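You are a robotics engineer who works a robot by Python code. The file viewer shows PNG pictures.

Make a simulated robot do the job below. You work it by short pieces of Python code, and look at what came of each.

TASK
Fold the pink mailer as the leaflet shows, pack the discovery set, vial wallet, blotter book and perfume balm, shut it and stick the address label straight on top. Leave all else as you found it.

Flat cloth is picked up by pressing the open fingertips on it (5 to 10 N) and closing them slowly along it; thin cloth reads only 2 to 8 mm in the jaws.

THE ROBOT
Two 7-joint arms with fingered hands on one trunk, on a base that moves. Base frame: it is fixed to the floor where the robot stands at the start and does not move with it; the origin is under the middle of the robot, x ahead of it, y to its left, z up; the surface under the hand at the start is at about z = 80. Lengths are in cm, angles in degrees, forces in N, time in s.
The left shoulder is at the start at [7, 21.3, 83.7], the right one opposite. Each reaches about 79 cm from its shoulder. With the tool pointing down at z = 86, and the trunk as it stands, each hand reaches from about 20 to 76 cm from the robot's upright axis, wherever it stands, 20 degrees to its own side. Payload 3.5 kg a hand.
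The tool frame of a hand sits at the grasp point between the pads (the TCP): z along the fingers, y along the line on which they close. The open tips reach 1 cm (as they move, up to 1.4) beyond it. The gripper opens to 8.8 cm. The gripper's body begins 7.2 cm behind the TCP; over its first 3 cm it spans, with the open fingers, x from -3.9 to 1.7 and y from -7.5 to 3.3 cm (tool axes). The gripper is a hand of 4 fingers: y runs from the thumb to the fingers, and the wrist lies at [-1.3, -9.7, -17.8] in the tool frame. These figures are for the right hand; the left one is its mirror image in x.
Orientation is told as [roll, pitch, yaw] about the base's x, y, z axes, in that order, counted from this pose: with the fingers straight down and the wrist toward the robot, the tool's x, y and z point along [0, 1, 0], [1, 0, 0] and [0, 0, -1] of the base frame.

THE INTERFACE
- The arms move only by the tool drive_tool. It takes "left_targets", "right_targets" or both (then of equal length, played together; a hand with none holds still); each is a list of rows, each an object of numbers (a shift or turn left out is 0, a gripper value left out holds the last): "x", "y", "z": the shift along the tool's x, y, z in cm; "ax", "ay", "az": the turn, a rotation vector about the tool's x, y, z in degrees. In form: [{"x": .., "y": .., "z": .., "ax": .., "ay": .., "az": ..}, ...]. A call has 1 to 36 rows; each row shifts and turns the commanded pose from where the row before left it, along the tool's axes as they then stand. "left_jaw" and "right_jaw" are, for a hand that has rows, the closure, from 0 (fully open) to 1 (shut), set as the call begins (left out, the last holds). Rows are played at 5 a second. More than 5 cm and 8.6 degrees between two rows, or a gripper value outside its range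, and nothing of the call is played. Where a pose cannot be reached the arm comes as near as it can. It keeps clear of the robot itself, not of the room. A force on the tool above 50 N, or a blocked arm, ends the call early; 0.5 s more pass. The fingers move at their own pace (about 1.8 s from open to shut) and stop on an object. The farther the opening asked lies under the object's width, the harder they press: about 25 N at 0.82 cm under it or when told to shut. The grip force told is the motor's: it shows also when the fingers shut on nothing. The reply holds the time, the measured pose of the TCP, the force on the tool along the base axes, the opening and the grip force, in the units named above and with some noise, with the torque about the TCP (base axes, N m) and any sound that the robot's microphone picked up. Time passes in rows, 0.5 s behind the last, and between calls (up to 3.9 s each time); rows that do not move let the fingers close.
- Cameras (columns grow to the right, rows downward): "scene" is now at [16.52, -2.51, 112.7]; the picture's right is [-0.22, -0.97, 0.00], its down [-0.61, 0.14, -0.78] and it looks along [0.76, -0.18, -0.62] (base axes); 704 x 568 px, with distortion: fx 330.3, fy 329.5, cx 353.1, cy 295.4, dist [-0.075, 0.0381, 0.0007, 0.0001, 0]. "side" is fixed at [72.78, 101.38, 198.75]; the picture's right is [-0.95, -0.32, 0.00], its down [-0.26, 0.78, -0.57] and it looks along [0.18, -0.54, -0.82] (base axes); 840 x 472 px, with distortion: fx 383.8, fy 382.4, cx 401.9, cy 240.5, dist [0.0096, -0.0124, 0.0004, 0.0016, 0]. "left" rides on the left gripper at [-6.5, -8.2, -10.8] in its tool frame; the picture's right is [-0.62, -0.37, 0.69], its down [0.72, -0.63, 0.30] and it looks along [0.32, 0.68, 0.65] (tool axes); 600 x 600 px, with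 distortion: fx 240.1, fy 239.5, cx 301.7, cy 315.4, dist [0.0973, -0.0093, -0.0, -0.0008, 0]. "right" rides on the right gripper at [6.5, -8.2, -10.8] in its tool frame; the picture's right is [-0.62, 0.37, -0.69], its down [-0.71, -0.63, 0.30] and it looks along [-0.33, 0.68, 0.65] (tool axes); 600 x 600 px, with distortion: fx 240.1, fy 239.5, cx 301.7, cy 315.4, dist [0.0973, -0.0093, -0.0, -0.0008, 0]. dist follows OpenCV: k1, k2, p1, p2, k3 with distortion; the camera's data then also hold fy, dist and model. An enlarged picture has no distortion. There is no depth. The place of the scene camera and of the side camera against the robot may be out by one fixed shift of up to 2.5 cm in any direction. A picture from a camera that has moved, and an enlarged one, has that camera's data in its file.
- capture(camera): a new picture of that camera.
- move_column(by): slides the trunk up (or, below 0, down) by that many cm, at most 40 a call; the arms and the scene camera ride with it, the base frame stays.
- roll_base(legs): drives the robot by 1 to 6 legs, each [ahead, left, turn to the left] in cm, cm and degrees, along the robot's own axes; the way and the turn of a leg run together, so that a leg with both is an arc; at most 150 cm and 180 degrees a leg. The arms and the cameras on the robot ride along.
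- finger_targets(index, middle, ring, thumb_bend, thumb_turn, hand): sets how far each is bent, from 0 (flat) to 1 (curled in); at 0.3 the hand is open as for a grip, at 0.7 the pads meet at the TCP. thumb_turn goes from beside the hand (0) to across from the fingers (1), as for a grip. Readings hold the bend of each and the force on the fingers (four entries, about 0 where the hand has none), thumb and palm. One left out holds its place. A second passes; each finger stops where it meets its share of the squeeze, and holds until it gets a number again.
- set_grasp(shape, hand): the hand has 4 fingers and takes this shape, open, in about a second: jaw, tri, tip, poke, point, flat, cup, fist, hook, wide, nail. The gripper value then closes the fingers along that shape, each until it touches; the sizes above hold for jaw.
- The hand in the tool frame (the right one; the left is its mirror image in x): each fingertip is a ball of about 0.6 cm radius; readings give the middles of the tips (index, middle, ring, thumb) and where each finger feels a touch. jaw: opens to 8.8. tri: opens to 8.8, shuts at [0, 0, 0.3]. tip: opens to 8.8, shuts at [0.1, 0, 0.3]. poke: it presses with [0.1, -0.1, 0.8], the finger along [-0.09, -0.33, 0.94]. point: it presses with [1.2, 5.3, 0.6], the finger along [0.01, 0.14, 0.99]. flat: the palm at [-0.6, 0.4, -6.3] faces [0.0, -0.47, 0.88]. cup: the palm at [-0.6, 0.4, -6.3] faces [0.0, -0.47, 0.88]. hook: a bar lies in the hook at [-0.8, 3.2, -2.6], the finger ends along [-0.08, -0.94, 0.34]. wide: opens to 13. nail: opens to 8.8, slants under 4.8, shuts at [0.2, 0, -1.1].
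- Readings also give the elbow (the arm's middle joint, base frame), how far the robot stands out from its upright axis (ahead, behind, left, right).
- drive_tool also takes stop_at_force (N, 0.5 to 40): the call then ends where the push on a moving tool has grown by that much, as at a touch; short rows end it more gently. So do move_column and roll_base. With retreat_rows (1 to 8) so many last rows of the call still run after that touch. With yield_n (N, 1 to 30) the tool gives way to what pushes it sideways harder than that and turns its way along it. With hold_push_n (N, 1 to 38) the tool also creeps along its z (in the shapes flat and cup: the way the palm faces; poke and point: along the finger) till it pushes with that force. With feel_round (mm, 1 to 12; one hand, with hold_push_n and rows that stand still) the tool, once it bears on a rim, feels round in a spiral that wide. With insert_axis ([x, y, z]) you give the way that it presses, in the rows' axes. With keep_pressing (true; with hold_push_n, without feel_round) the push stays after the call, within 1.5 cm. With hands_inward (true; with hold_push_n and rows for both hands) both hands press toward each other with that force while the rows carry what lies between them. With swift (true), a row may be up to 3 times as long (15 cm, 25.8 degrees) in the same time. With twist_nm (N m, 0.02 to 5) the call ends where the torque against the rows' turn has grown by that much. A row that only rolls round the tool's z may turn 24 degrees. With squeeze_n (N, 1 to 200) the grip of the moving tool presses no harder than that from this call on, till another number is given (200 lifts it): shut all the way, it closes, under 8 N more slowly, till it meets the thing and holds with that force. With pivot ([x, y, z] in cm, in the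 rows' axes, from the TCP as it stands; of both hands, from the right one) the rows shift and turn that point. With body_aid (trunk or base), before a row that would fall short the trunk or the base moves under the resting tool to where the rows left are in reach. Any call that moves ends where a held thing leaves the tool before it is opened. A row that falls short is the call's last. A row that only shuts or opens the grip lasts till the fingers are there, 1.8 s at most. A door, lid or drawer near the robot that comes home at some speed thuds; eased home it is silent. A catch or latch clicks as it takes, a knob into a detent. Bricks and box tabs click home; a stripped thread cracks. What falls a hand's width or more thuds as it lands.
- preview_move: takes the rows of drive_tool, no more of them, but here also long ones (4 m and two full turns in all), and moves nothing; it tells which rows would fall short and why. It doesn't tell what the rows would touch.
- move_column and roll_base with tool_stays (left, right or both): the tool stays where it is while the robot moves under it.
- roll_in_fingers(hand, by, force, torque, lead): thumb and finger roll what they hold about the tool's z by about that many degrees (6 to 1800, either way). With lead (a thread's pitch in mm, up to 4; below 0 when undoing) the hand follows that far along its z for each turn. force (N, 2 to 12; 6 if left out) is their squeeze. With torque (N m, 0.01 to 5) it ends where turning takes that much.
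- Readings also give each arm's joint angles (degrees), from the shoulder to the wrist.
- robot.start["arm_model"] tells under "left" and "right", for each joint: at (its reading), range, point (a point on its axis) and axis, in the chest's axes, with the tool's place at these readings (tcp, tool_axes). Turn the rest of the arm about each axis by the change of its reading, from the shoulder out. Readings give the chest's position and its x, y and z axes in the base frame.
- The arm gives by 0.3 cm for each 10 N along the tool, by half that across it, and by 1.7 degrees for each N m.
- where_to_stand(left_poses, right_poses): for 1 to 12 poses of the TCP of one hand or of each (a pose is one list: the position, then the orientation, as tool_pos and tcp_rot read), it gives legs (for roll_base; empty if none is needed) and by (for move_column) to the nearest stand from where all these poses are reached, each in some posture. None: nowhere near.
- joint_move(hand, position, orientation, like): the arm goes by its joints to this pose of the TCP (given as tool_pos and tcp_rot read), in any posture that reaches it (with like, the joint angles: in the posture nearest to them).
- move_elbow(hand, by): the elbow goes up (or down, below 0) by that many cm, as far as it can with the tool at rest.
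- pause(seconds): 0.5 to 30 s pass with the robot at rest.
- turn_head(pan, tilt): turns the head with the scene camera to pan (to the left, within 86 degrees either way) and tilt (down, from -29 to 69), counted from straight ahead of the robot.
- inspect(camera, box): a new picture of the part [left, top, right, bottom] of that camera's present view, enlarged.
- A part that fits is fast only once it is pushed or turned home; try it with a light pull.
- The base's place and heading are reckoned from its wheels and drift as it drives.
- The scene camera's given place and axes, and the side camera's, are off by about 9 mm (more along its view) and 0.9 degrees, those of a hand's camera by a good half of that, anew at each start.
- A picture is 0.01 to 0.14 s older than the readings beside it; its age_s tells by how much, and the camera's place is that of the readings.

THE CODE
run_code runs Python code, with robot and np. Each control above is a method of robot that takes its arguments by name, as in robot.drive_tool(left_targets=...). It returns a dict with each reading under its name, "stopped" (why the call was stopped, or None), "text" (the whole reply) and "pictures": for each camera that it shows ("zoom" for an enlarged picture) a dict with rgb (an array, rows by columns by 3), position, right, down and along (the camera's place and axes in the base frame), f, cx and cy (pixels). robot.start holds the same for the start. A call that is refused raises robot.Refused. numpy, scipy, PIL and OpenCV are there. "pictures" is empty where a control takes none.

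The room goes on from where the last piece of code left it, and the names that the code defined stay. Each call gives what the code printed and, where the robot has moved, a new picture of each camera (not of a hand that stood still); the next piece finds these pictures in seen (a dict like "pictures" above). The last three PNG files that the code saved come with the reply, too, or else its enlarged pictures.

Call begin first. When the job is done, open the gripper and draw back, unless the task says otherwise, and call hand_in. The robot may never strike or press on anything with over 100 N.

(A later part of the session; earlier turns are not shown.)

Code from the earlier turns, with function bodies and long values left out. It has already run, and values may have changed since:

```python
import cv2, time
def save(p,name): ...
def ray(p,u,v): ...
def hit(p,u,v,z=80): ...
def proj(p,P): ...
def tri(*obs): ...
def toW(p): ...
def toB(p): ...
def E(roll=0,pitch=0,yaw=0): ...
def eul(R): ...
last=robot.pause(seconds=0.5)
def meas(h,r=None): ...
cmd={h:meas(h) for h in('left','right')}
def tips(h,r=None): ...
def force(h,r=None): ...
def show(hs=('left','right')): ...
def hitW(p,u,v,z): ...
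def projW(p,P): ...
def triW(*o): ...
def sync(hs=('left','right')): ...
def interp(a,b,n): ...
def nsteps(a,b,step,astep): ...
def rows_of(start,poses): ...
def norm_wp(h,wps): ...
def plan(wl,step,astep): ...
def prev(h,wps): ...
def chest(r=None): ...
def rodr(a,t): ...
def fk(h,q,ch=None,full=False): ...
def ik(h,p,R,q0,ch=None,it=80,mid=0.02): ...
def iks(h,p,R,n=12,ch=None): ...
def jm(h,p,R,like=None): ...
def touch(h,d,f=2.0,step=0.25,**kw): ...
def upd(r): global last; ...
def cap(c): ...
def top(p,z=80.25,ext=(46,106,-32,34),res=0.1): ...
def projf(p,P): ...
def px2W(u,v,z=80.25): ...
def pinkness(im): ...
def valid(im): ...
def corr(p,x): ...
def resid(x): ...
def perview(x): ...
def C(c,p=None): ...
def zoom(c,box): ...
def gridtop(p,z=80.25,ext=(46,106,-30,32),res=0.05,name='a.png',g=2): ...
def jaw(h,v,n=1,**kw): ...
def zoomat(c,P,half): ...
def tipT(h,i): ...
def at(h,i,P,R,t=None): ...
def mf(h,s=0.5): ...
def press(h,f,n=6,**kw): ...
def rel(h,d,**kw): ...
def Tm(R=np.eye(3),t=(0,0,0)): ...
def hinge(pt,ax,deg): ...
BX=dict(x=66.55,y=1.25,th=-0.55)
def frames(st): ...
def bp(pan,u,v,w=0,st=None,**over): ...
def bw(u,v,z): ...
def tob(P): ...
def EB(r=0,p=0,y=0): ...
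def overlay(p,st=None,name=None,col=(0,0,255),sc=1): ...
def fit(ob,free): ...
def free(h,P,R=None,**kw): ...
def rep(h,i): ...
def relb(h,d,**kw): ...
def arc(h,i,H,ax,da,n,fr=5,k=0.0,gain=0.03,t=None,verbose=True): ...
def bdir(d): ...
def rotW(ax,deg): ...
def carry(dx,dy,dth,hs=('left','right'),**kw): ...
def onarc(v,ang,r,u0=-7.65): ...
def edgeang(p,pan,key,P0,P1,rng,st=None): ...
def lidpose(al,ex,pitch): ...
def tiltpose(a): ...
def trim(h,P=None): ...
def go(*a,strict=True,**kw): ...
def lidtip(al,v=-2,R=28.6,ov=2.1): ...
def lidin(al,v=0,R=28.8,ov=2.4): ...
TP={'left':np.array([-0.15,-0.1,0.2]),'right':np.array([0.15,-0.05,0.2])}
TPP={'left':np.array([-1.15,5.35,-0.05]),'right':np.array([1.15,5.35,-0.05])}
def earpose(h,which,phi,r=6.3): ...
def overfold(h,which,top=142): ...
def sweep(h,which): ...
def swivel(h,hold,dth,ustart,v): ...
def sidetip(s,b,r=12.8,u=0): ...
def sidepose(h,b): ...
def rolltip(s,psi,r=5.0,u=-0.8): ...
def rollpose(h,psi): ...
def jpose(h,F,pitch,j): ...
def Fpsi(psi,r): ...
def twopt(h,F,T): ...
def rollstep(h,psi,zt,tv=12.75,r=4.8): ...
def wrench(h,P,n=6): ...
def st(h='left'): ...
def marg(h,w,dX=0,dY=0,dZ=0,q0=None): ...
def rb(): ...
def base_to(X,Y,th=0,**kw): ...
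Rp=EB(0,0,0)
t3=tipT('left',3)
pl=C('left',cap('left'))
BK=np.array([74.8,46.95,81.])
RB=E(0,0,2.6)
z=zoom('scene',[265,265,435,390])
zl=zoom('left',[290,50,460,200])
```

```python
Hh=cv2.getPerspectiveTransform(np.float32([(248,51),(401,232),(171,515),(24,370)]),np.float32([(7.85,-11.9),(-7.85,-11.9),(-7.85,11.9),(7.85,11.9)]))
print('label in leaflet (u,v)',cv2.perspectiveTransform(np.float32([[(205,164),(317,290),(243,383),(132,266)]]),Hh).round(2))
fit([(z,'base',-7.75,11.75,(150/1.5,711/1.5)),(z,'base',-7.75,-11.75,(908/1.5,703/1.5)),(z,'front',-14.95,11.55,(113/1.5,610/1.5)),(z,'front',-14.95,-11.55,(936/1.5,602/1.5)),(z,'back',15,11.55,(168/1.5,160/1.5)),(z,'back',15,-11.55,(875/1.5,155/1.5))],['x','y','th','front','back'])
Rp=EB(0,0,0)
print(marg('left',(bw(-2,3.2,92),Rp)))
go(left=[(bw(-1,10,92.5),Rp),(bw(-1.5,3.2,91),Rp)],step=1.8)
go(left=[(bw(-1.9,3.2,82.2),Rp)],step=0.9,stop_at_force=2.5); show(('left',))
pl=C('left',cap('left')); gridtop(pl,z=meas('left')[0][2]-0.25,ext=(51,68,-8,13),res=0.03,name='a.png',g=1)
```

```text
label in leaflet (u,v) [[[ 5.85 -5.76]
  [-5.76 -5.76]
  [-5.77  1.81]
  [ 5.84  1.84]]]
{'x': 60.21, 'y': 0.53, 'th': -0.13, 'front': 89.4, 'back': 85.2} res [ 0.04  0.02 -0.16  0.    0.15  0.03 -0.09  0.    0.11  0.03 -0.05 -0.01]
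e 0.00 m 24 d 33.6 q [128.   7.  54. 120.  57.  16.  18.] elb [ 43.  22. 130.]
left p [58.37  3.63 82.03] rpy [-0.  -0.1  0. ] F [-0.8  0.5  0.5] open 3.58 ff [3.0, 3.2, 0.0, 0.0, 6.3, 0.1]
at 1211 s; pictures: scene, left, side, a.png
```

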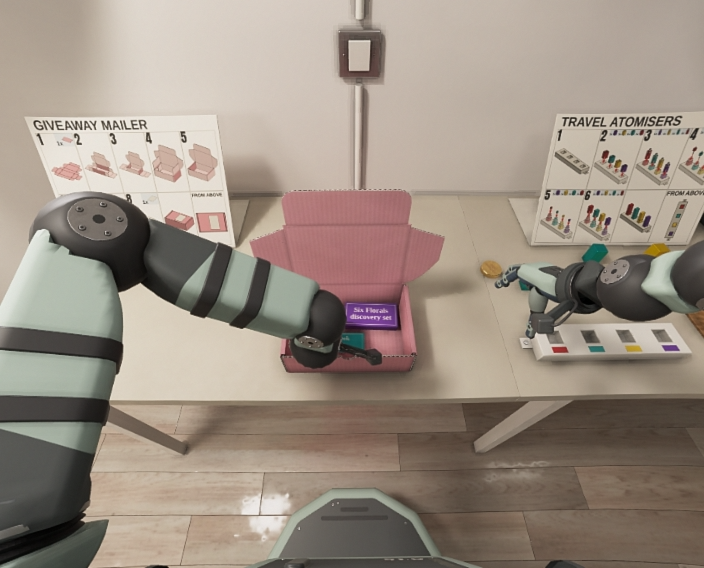

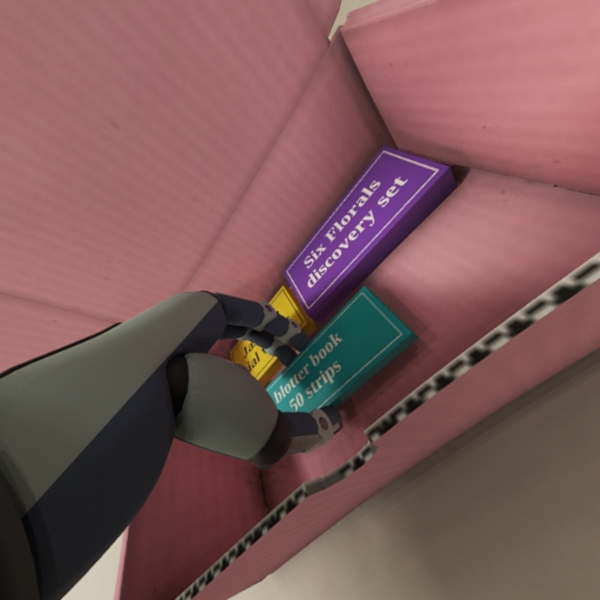

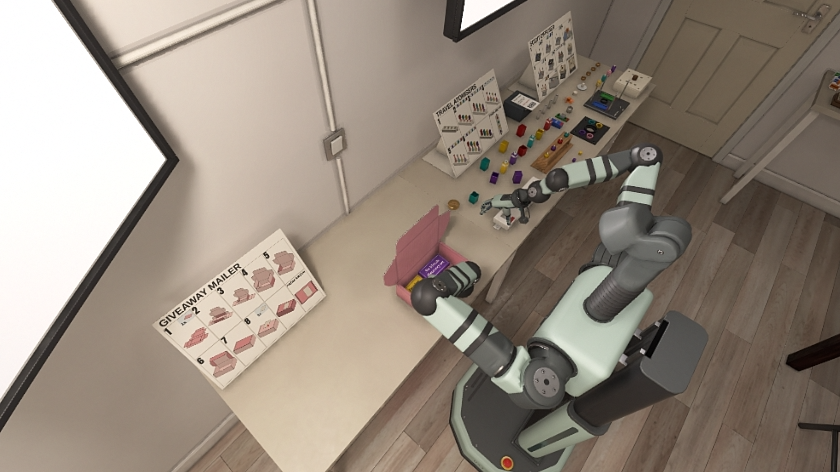

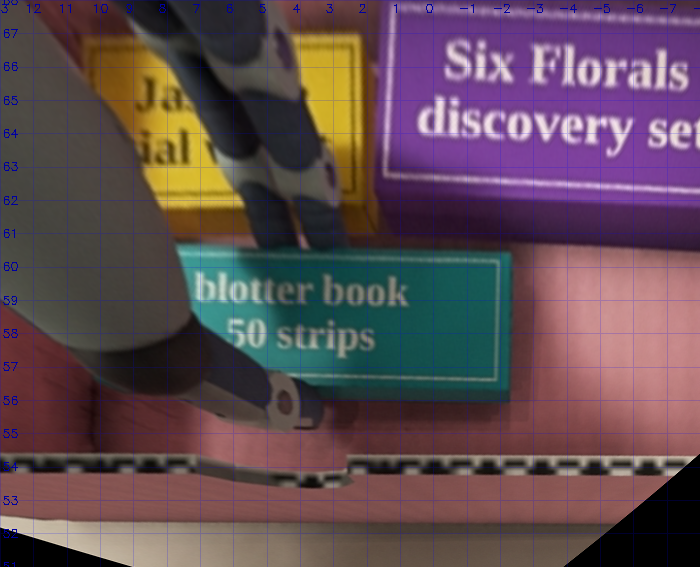

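```python
go(left=[(bw(-2.1,3.2,81.7),Rp)],step=0.3); touch('left',[0,0,-0.8],f=1.8,step=0.2); show(('left',))
jaw('left',0.47,n=4); sync('left')
go(left=[cmd['left'][0]+[0,0,3],cmd['left'][0]+[0,0,11]],step=1,quiet=True); show(('left',))
go(left=[(np.array([54,26,96.]),E(0,0,-30))],step=2.5,quiet=True)
BA=np.array([78.3,-32.8,81.]); 
for y in (0,-20,20,-40): print(y,marg('right',(BA,E(0,0,y))))
RA=E(0,0,0)
go(right=[(np.array([70,-30,93.]),RA),(BA+[0,0,8],RA)],right_jaw=0.28,step=2.5); print(last['right_joint angles'])
pr=C('right',cap('right')); gridtop(pr,z=81.7,ext=(68,88,-44,-24),res=0.025,name='a.png',g=1)
z=zoom('scene',[265,265,435,390]); save(z,'b.png')
```

```text
STOPPED: stopped in row 3 (left hand): the force on the tool changed by as much as was asked; the c
left p [58.21  3.75 81.39] rpy [-0.1 -0.2 -0. ] F [ 0.  -0.5 -0.1] open 3.54 ff [3.2, 3.0, 0.0, 0.0, 6.2, 0.0]
left p [58.09  3.55 92.31] rpy [ 0.  -0.1 -0.1] F [0.4 0.3 1.1] open 4.75 ff [0.0, 0.0, 0.0, 0.0, 0.1, 0.0]
0 e 0.00 m 55 d 53.1 q [101.  32.  35.  62.  19.  -4. -44.] elb [ 45. -36. 116.]
-20 e 0.00 m 50 d 52.6 q [102.  27.  36.  62.  32.   4. -24.] elb [ 46. -33. 116.]
20 e 0.00 m 53 d 54.9 q [100.  32.  29.  55.   5. -20. -57.] elb [ 45. -36. 115.]
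-40 e 0.00 m 39 d 53.4 q [101.  16.  29.  56.  42.  -1.   1.] elb [ 48. -28. 116.]
[115.2, 32.7, 30.1, 70.3, 23.0, -7.8, -40.7]
at 1223 s; pictures: scene, right, left, side, a.png, b.png
```

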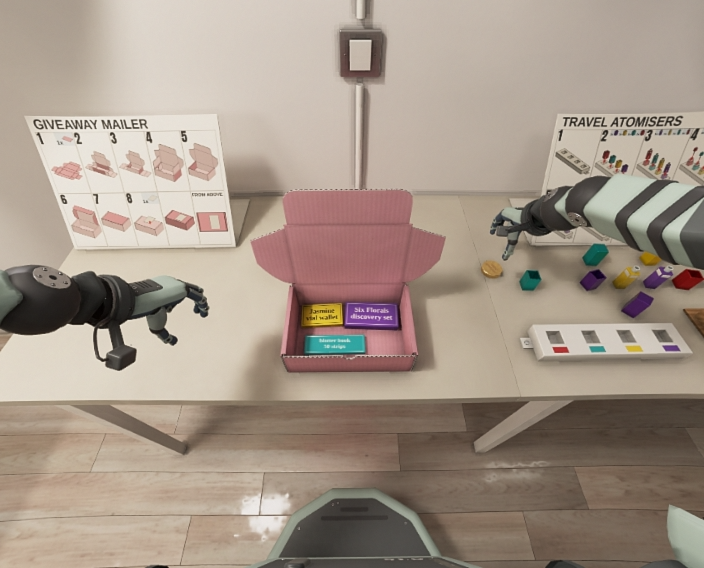

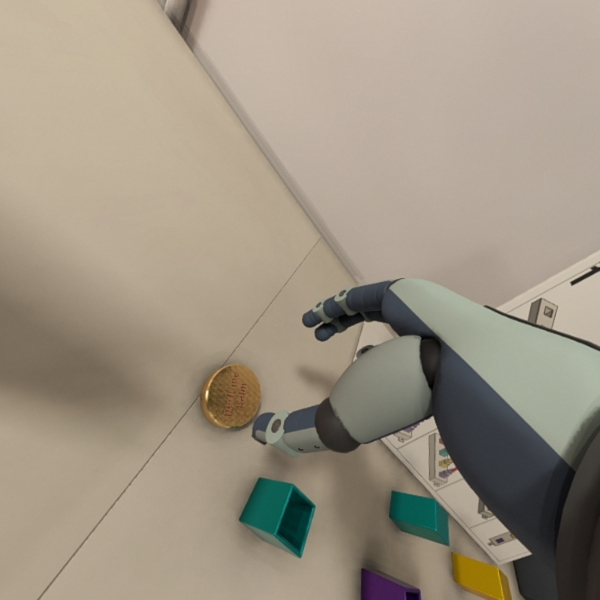

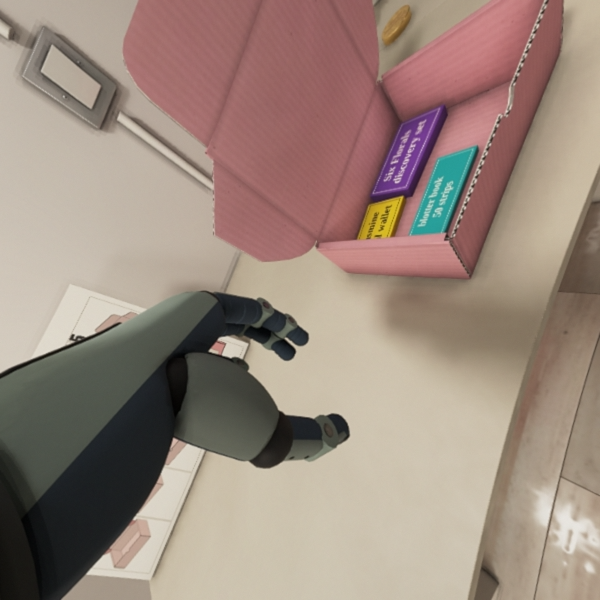

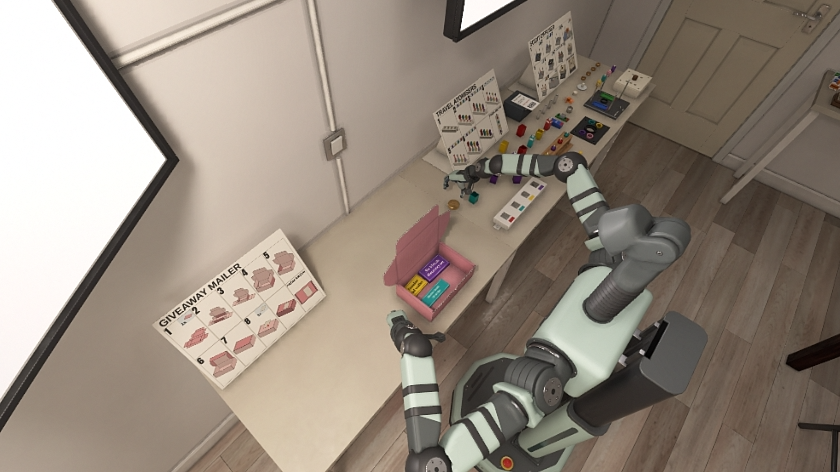

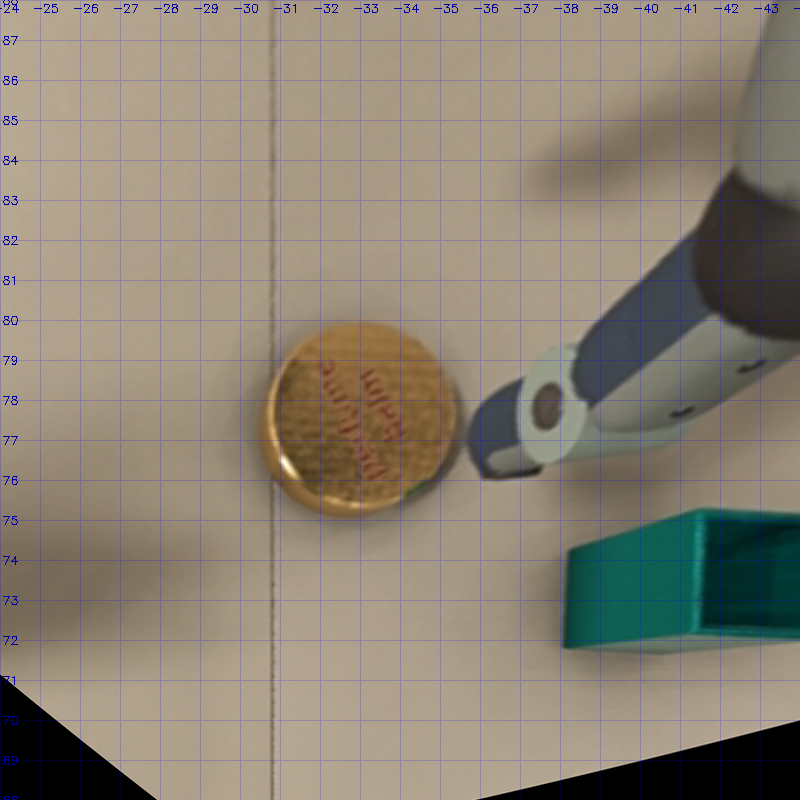

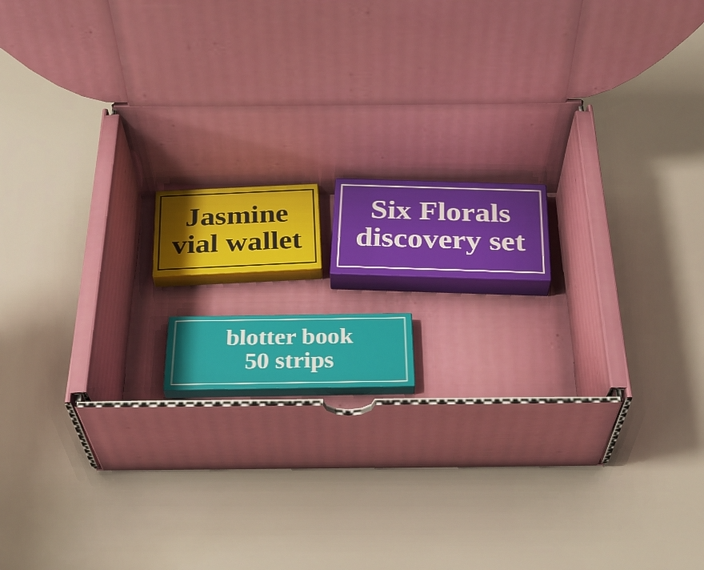

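```python
BA=np.array([77.65,-33.1,81.25]); RA=E(0,0,0)
go(right=[(BA+[0,0,2.5],RA)],step=1.2); r=go(right=[(BA,RA)],step=0.4,stop_at_force=2.5); show(('right',)); print([t.round(2) for t in tips('right')])
jaw('right',1,n=7,squeeze_n=8); show(('right',)); print([t.round(2) for t in tips('right')])
rel('right',[0,0,2],step=0.4); rel('right',[0,0,9],step=1.2); show(('right',))
pr=C('right',cap('right')); gridtop(pr,z=meas('right')[0][2]+0.3,ext=(70,86,-41,-25),res=0.025,name='a.png',g=1)
```

```text
right p [ 77.45 -33.05  81.23] rpy [ 0.3 -0.6 -0.3] F [ 0.1  0.3 -0.2] open 6.26 ff [0.0, 0.0, 0.0, 0.0, 0.1, 0.1]
[array([ 81.27, -32.38,  80.89]), array([ 81.25, -33.74,  80.88]), array([ 76.8 , -35.11,  85.81]), array([ 73.67, -33.05,  80.98])]
right p [ 77.46 -33.06  81.24] rpy [ 0.3 -0.6 -0.3] F [ 0.3 -0.7  0.1] open 3.91 ff [2.9, 4.2, 0.0, 0.0, 7.0, 0.0]
[array([ 79.81, -32.26,  80.95]), array([ 80.06, -33.88,  80.97]), array([ 76.85, -35.15,  86.6 ]), array([ 74.54, -33.07,  80.9 ])]
right p [ 77.47 -33.08  91.99] rpy [ 0.3 -0.6 -0.4] F [-0.1 -0.2 -1.2] open 4.0 ff [3.3, 4.4, 0.1, 0.1, 7.4, 0.0]
at 1233 s; pictures: scene, right, side, a.png
```

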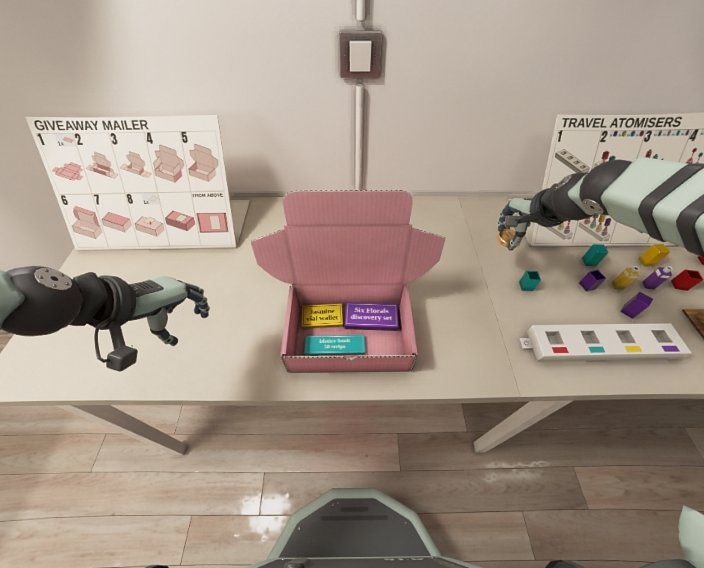

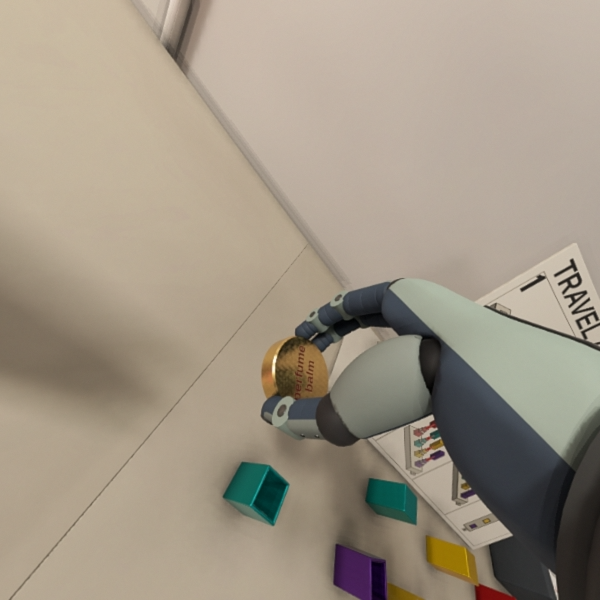

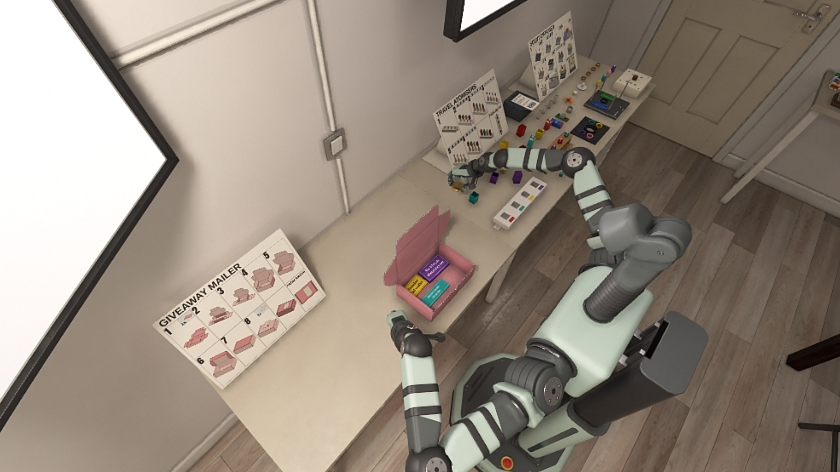

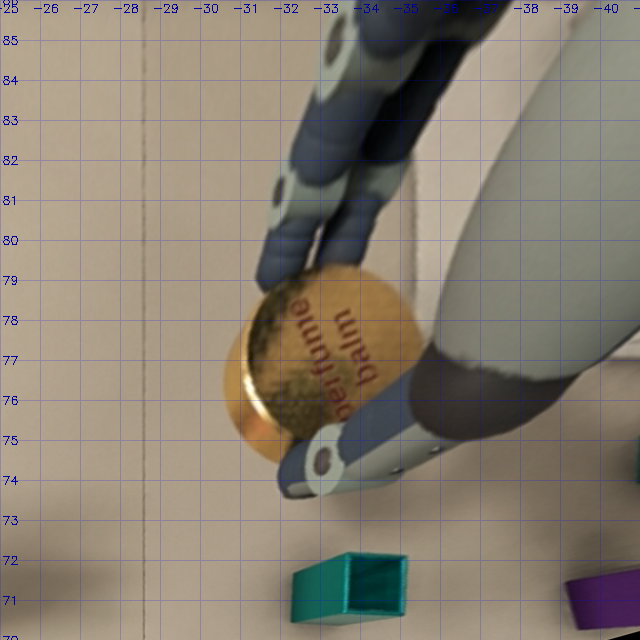

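```python
Rp=EB(0,0,30)
ofs=np.array([-0.25,-0.35,0])  # tin centre - TCP at yaw 0
P=bw(-2.55,-6.3,81.5)-rotW([0,0,1],30)@ofs
go(right=[(np.array([66,-29,93.]),E(0,0,10)),(np.array([58,-20,93.]),Rp),(P+[0,0.4,10.5],Rp)],step=2)
go(right=[(P+[0,0,1.0],Rp)],step=0.9,stop_at_force=2.5); show(('right',))
touch('right',[0,0,-1.3],f=1.8,step=0.2); show(('right',))
pl=zoom('left',[370,30,560,260]); save(pl,'a.png')
```

```text
right p [57.54 -5.22 82.49] rpy [ 0.2 -0.5 29.6] F [ 0.2 -0.4 -1. ] open 3.92 ff [2.4, 5.0, 0.1, 0.0, 7.2, 0.0]
STOPPED: stopped in row 6 (right hand): the force on the tool changed by as much as was asked; the 
right p [57.65 -5.04 81.64] rpy [ 0.2 -0.5 29.6] F [-0.2 -0.7 -1.2] open 4.03 ff [2.8, 5.2, 0.0, 0.0, 7.5, 0.0]
at 1244 s; pictures: scene, right, side, a.png
```

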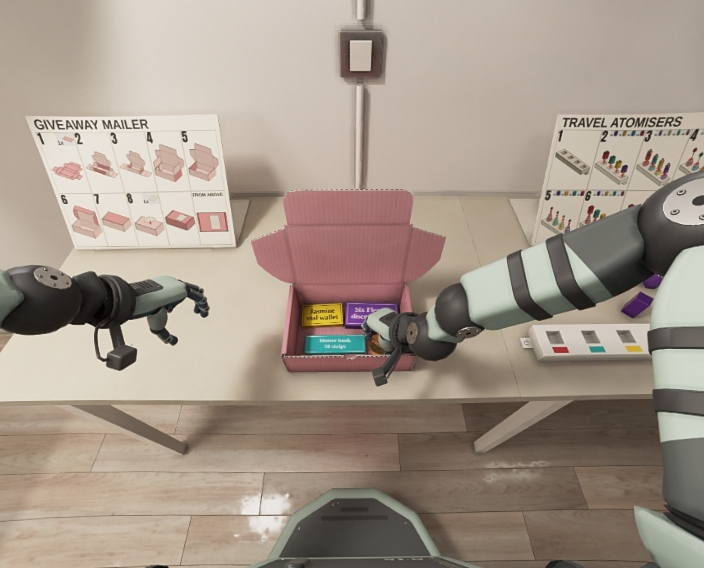

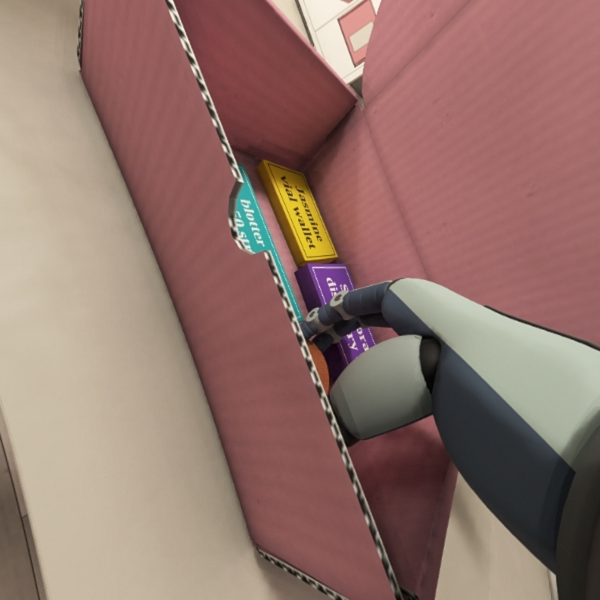

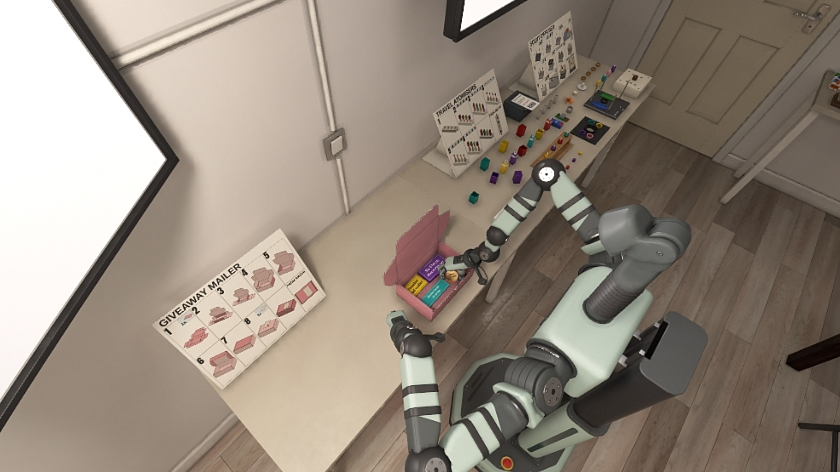

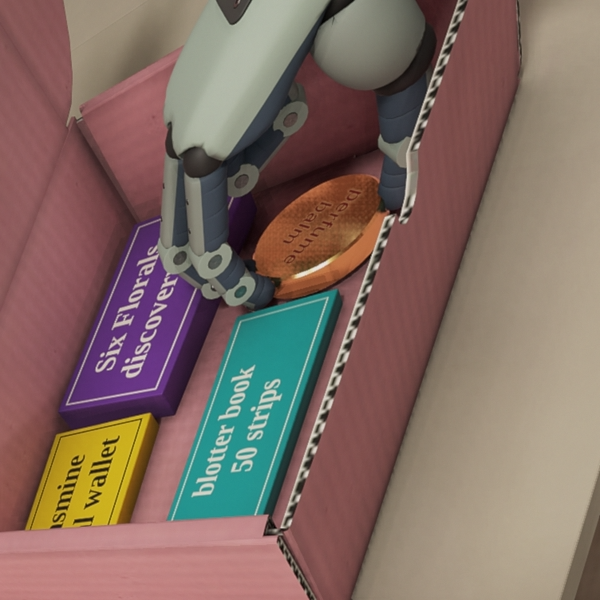

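```python
jaw('right',0.43,n=4); sync('right')
go(right=[cmd['right'][0]+[0,0,3],cmd['right'][0]+[0,0,11]],step=1,quiet=True)
go(right=[(np.array([54,-26,96.]),E(0,0,40))],step=2.5,quiet=True)
z=zoom('scene',[265,265,435,390]); overlay(z,name='a.png',sc=1.5); gridtop(z,z=81.7,ext=(50,70,-13,14),res=0.03,name='b.png',g=1)
```

```text
at 1251 s; pictures: scene, right, side, a.png, b.png
```

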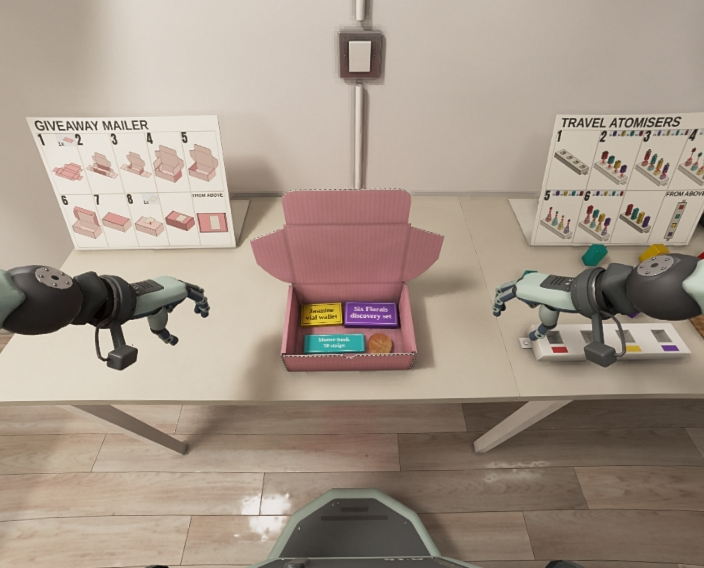

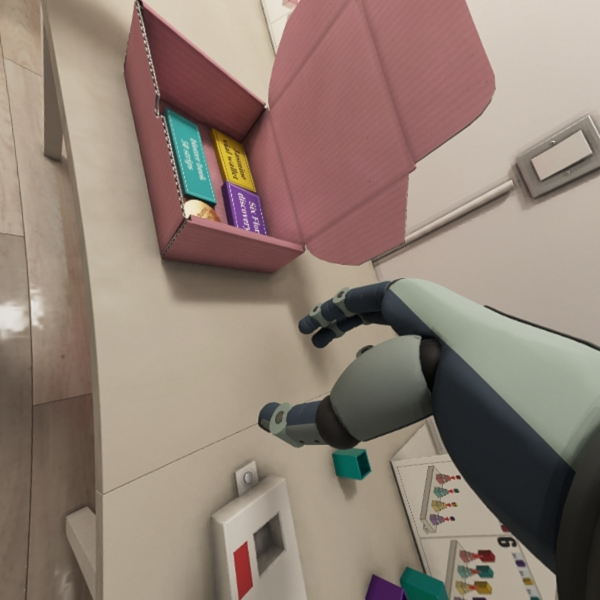

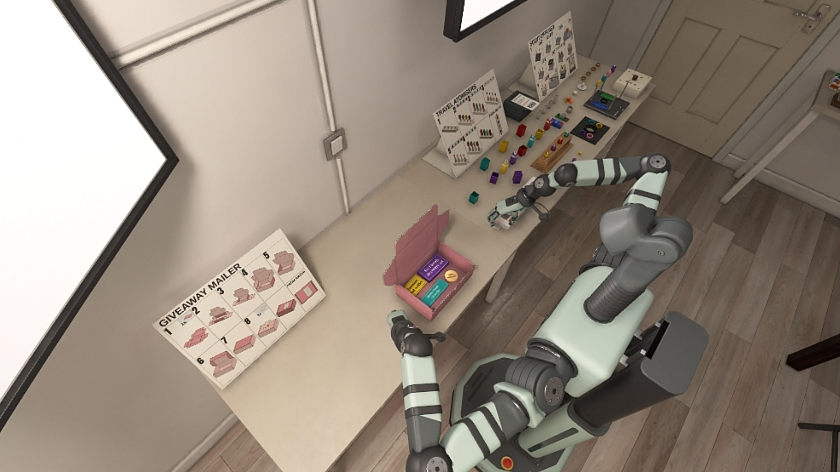

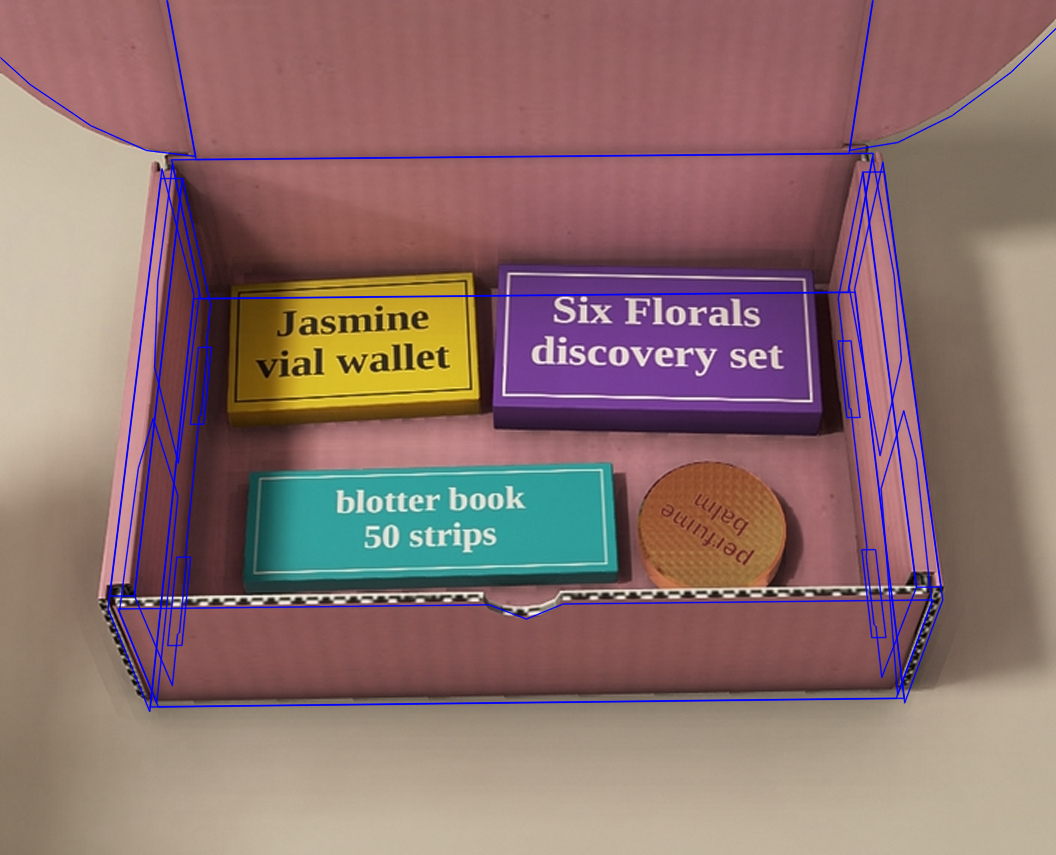

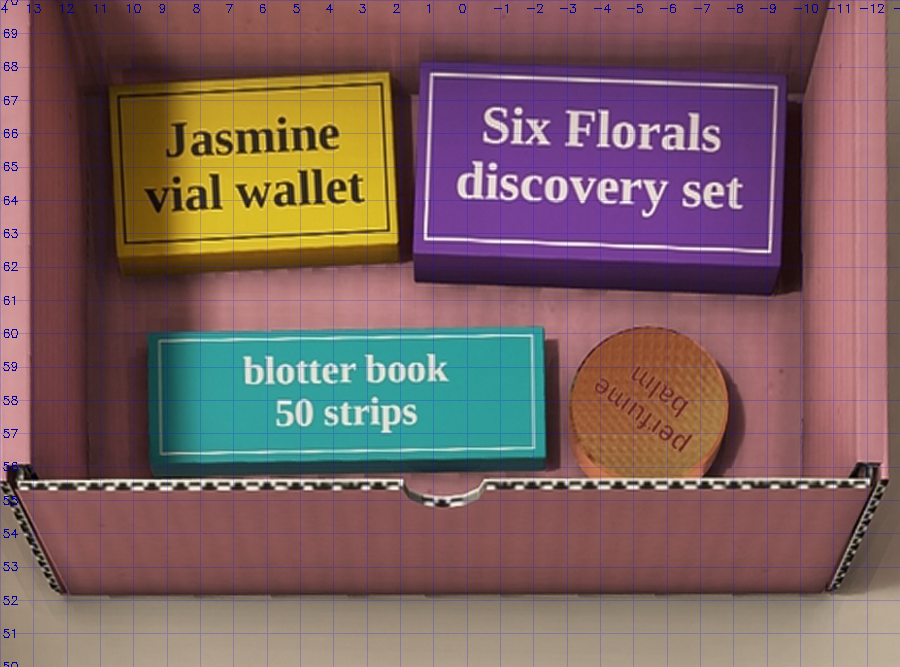

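```python
fit([(z,'base',-7.75,11.75,(149/1.5,701/1.5)),(z,'base',-7.75,-11.75,(905/1.5,691/1.5)),(z,'front',-14.95,11.55,(112/1.5,603/1.5)),(z,'front',-14.95,-11.55,(932/1.5,591/1.5)),(z,'back',15,11.55,(164/1.5,155/1.5)),(z,'back',15,-11.55,(869/1.5,147/1.5))],['x','y','th','front','back'])
upd(robot.set_grasp(shape='poke',hand='right')); upd(robot.set_grasp(shape='point',hand='left')); upd(robot.pause(seconds=0.6))
def pin(h,u,v,yaw=88,N=18):
    s=1 if h=='left' else -1; R=EB(0,0,-yaw*s); w=at(h,0,bw(u,v,81.5),R,TP[h])
    go(**{h:[(w[0]+[-1.5,0,12],R),(w[0]+[0,0,3],R)]},step=2,quiet=True)
    go(**{h:[w]},step=0.6,stop_at_force=3,quiet=True); rep(h,0)
    touch(h,[0,0,-1.2],f=2.5); press(h,N,8); rep(h,0)
def flappose(h,phi,dl=0,r=5.0,s_=6.3):
    s=1 if h=='left' else -1; k='dustL' if s==1 else 'dustR'
    P=bp(k,15+s_,s*(10.75+r),-0.8,**{k:phi,'lid':BX['lid']+dl})
    return at(h,0,P,EB(0,-42,-s*np.interp(phi,[0,85,140],[93,86,50])),TPP[h])
for ph in (-25,0,45,90,140): print(ph,tob(flappose('left',ph)[0]),marg('left',flappose('left',ph)))
pin('right',1.0,1.8)
z=zoom('scene',[230,170,470,400]); overlay(z,name='a.png',sc=1.5)
pl=zoom('left',[300,30,560,290]); overlay(pl,name='b.png',sc=1.5);
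```

```text
{'x': 60.49, 'y': 0.61, 'th': 0.15, 'front': 88.72, 'back': 85.96} res [ 0.04  0.05 -0.18 -0.02  0.13  0.02 -0.08  0.    0.12  0.03 -0.03 -0.01]
-25 [13.04 18.82 89.86] e 1.77 m 1 d 59.0 q [  74.   18.   78.    3.    0. -102. -110.] elb [ 47.  28. 105.]
0 [11.01 19.63 90.09] e 0.39 m 9 d 59.2 q [  75.   23.   78.   11.   -0. -101. -111.] elb [ 46.  30. 105.]
45 [ 7.01 18.81 90.5 ] e 0.00 m 38 d 54.6 q [ 78.  43.  66.  51. -36. -77. -83.] elb [ 42.  39. 107.]
90 [ 4.54 15.61 90.73] e 0.00 m 45 d 49.4 q [ 92.  49.  46.  74. -39. -54. -85.] elb [ 40.  42. 112.]
140 [ 3.41 11.19 90.6 ] e 0.00 m 32 d 37.4 q [  99.   58.   40.  112.  -30.    1. -100.] elb [ 37.  45. 114.]
F [0.1 0.1 0.1] tip [ 1.13  1.83 81.57] ff [0.1, 0.0, 0.1, 0.0, 0.0, 0.1] | other F [-0.1 -0.   0.6]
STOPPED: stopped in row 4 (right hand): the force on the tool changed by as much as was asked; the 
F [-2.9  4.7 17.3] tip [ 1.02  1.72 80.97] ff [18.0, 0.0, 0.0, 0.0, 0.0, 0.1] | other F [ 0.   0.  -0.6]
at 1264 s; pictures: scene, right, left, side, a.png, b.png
```

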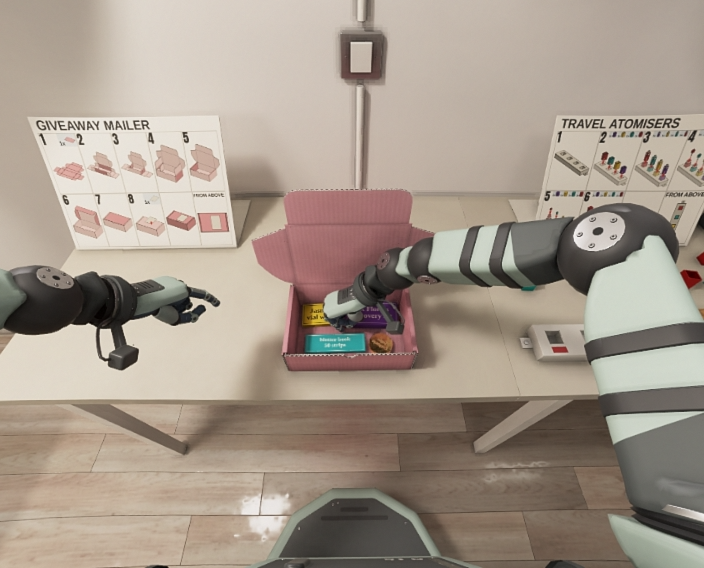

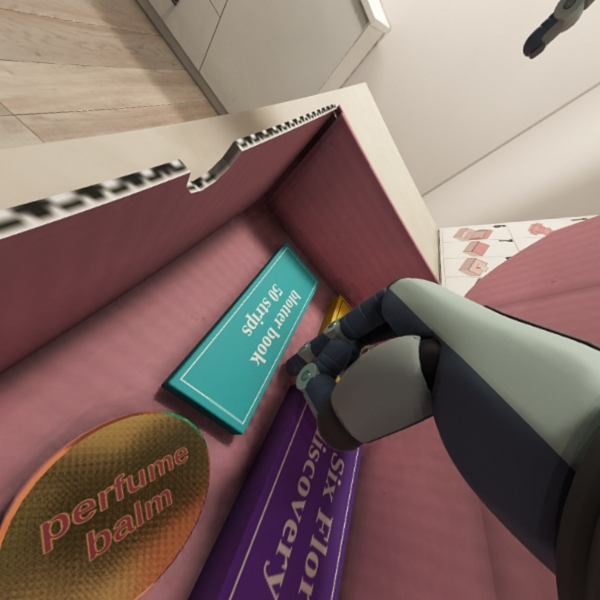

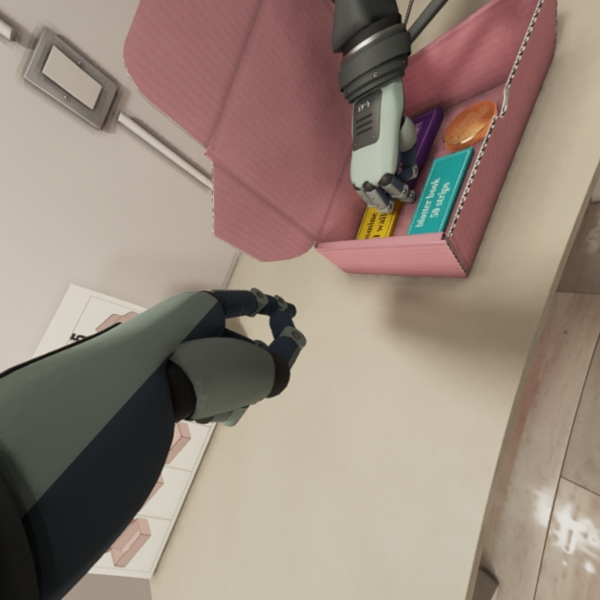

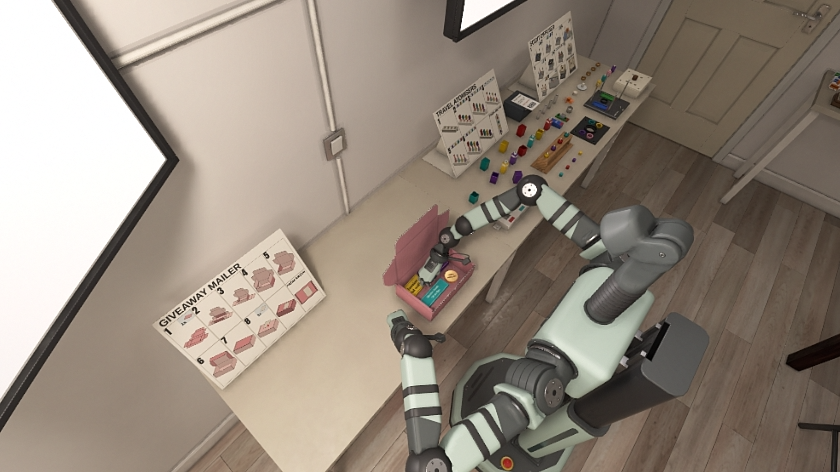

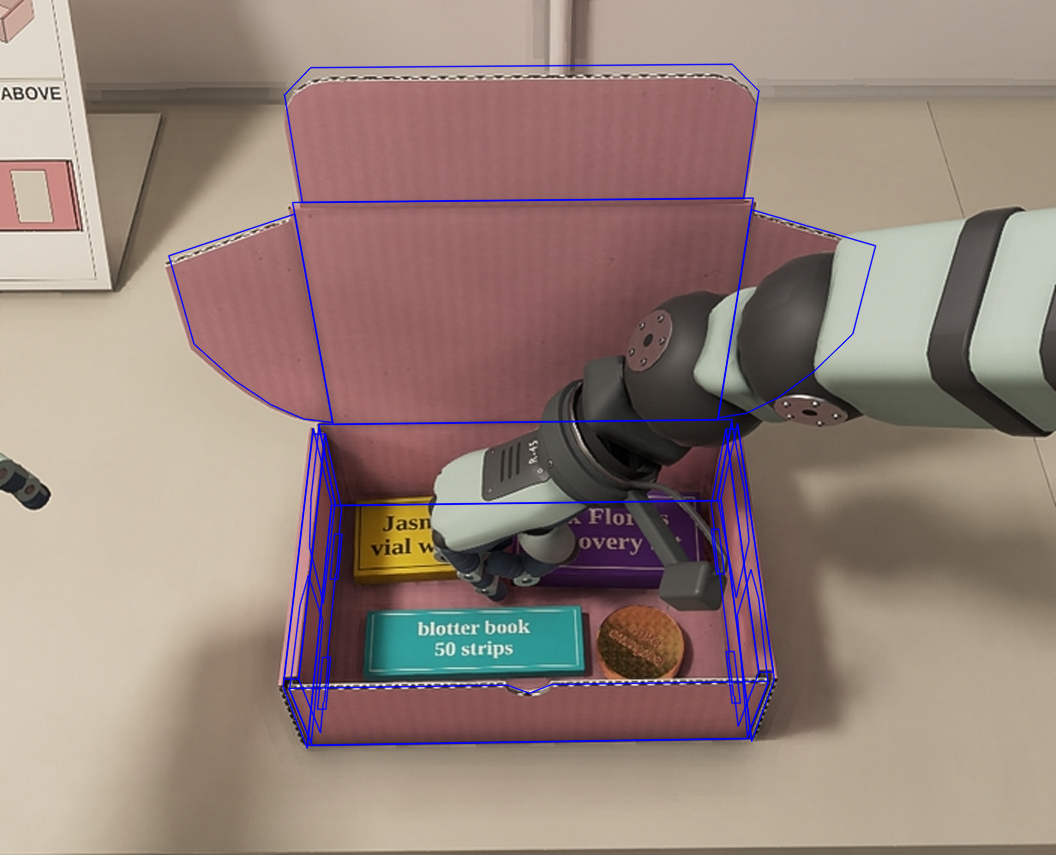

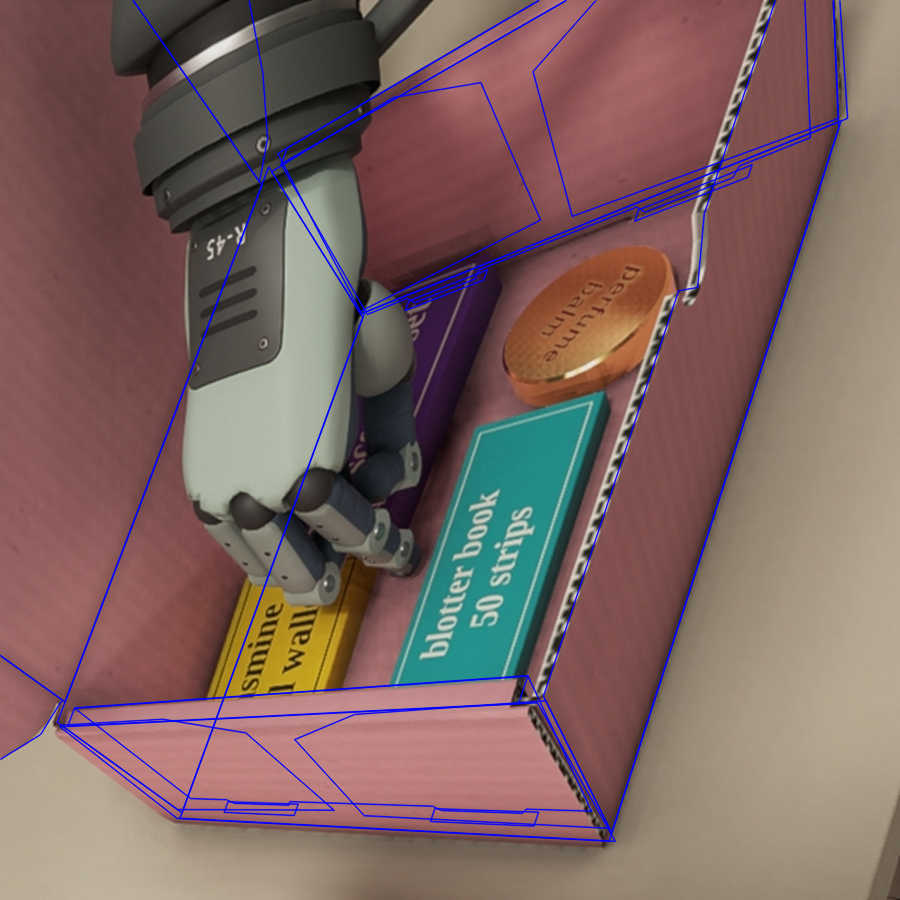

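```python
def flappose(h,phi,dl=0,r=5.0,s_=6.3):
    s=1 if h=='left' else -1; k='dustL' if s==1 else 'dustR'
    P=bp(k,15+s_,s*(10.75+r),-0.8,**{k:phi,'lid':BX['lid']+dl})
    return at(h,0,P,EB(0,-38,-s*np.interp(phi,[0,85,140],[89,86,52])),TPP[h])
for ph in (-25,0,45,90,140): print(ph,marg('left',flappose('left',ph),7))
print(marg('right',cmd['right'],7))
go(left=[(np.array([54,30,96.]),E(0,-25,-70))],step=2.5,quiet=True)
base_to(19,0,tool_stays='right'); show()
w=flappose('left',-22)
go(left=[(w[0]+[-4,7,0],w[1]),(w[0]+[0,5,0],w[1])],step=2)
r=go(left=[w],step=0.8,stop_at_force=2.5); rep('left',0)
z=zoom('scene',[210,200,470,430]); overlay(z,name='a.png',sc=1.5);
```

```text
-25 e 0.00 m 45 d 53.2 q [ 85.  45.  54.  58. -39. -70. -82.] elb [ 48.  41. 110.]
0 e 0.00 m 44 d 51.6 q [ 90.  49.  48.  65. -40. -68. -83.] elb [ 47.  42. 111.]
45 e 0.00 m 47 d 47.3 q [102.  54.  34.  82. -37. -58. -90.] elb [ 45.  44. 115.]
90 e 0.00 m 46 d 42.7 q [109.  57.  30.  98. -28. -45. -99.] elb [ 43.  45. 116.]
140 e 0.00 m 17 d 31.5 q [ 100.   69.   43.  127.  -19.    3. -108.] elb [ 38.  48. 113.]
e 0.00 m 39 d 41.8 q [104.  16.  47. 101.  12.  -9. -92.] elb [ 54. -28. 118.]
robot [18.68 -0.05  0.2 ]
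left p [60.44 30.14 96.07] rpy [ -0.2 -25.1 -69.4] F [-0.2  0.1 -0.4] open 0.0 ff [0.1, 0.0, 0.0, 0.1, 0.0, 0.0]
right p [61.78  1.87 80.86] rpy [-0.2  0.2 88.1] F [-3.9 -5.8 21.9] open 0.0 ff [21.6, 0.1, 0.1, 0.0, 0.0, 0.0]
F [0.1 0.3 0.5] tip [11.61 15.09 93.37] ff [0.1, 0.1, 0.1, 0.0, 0.0, 0.0] | other F [-0.7 -5.5 21. ]
at 1274 s; pictures: scene, right, left, side, a.png
```

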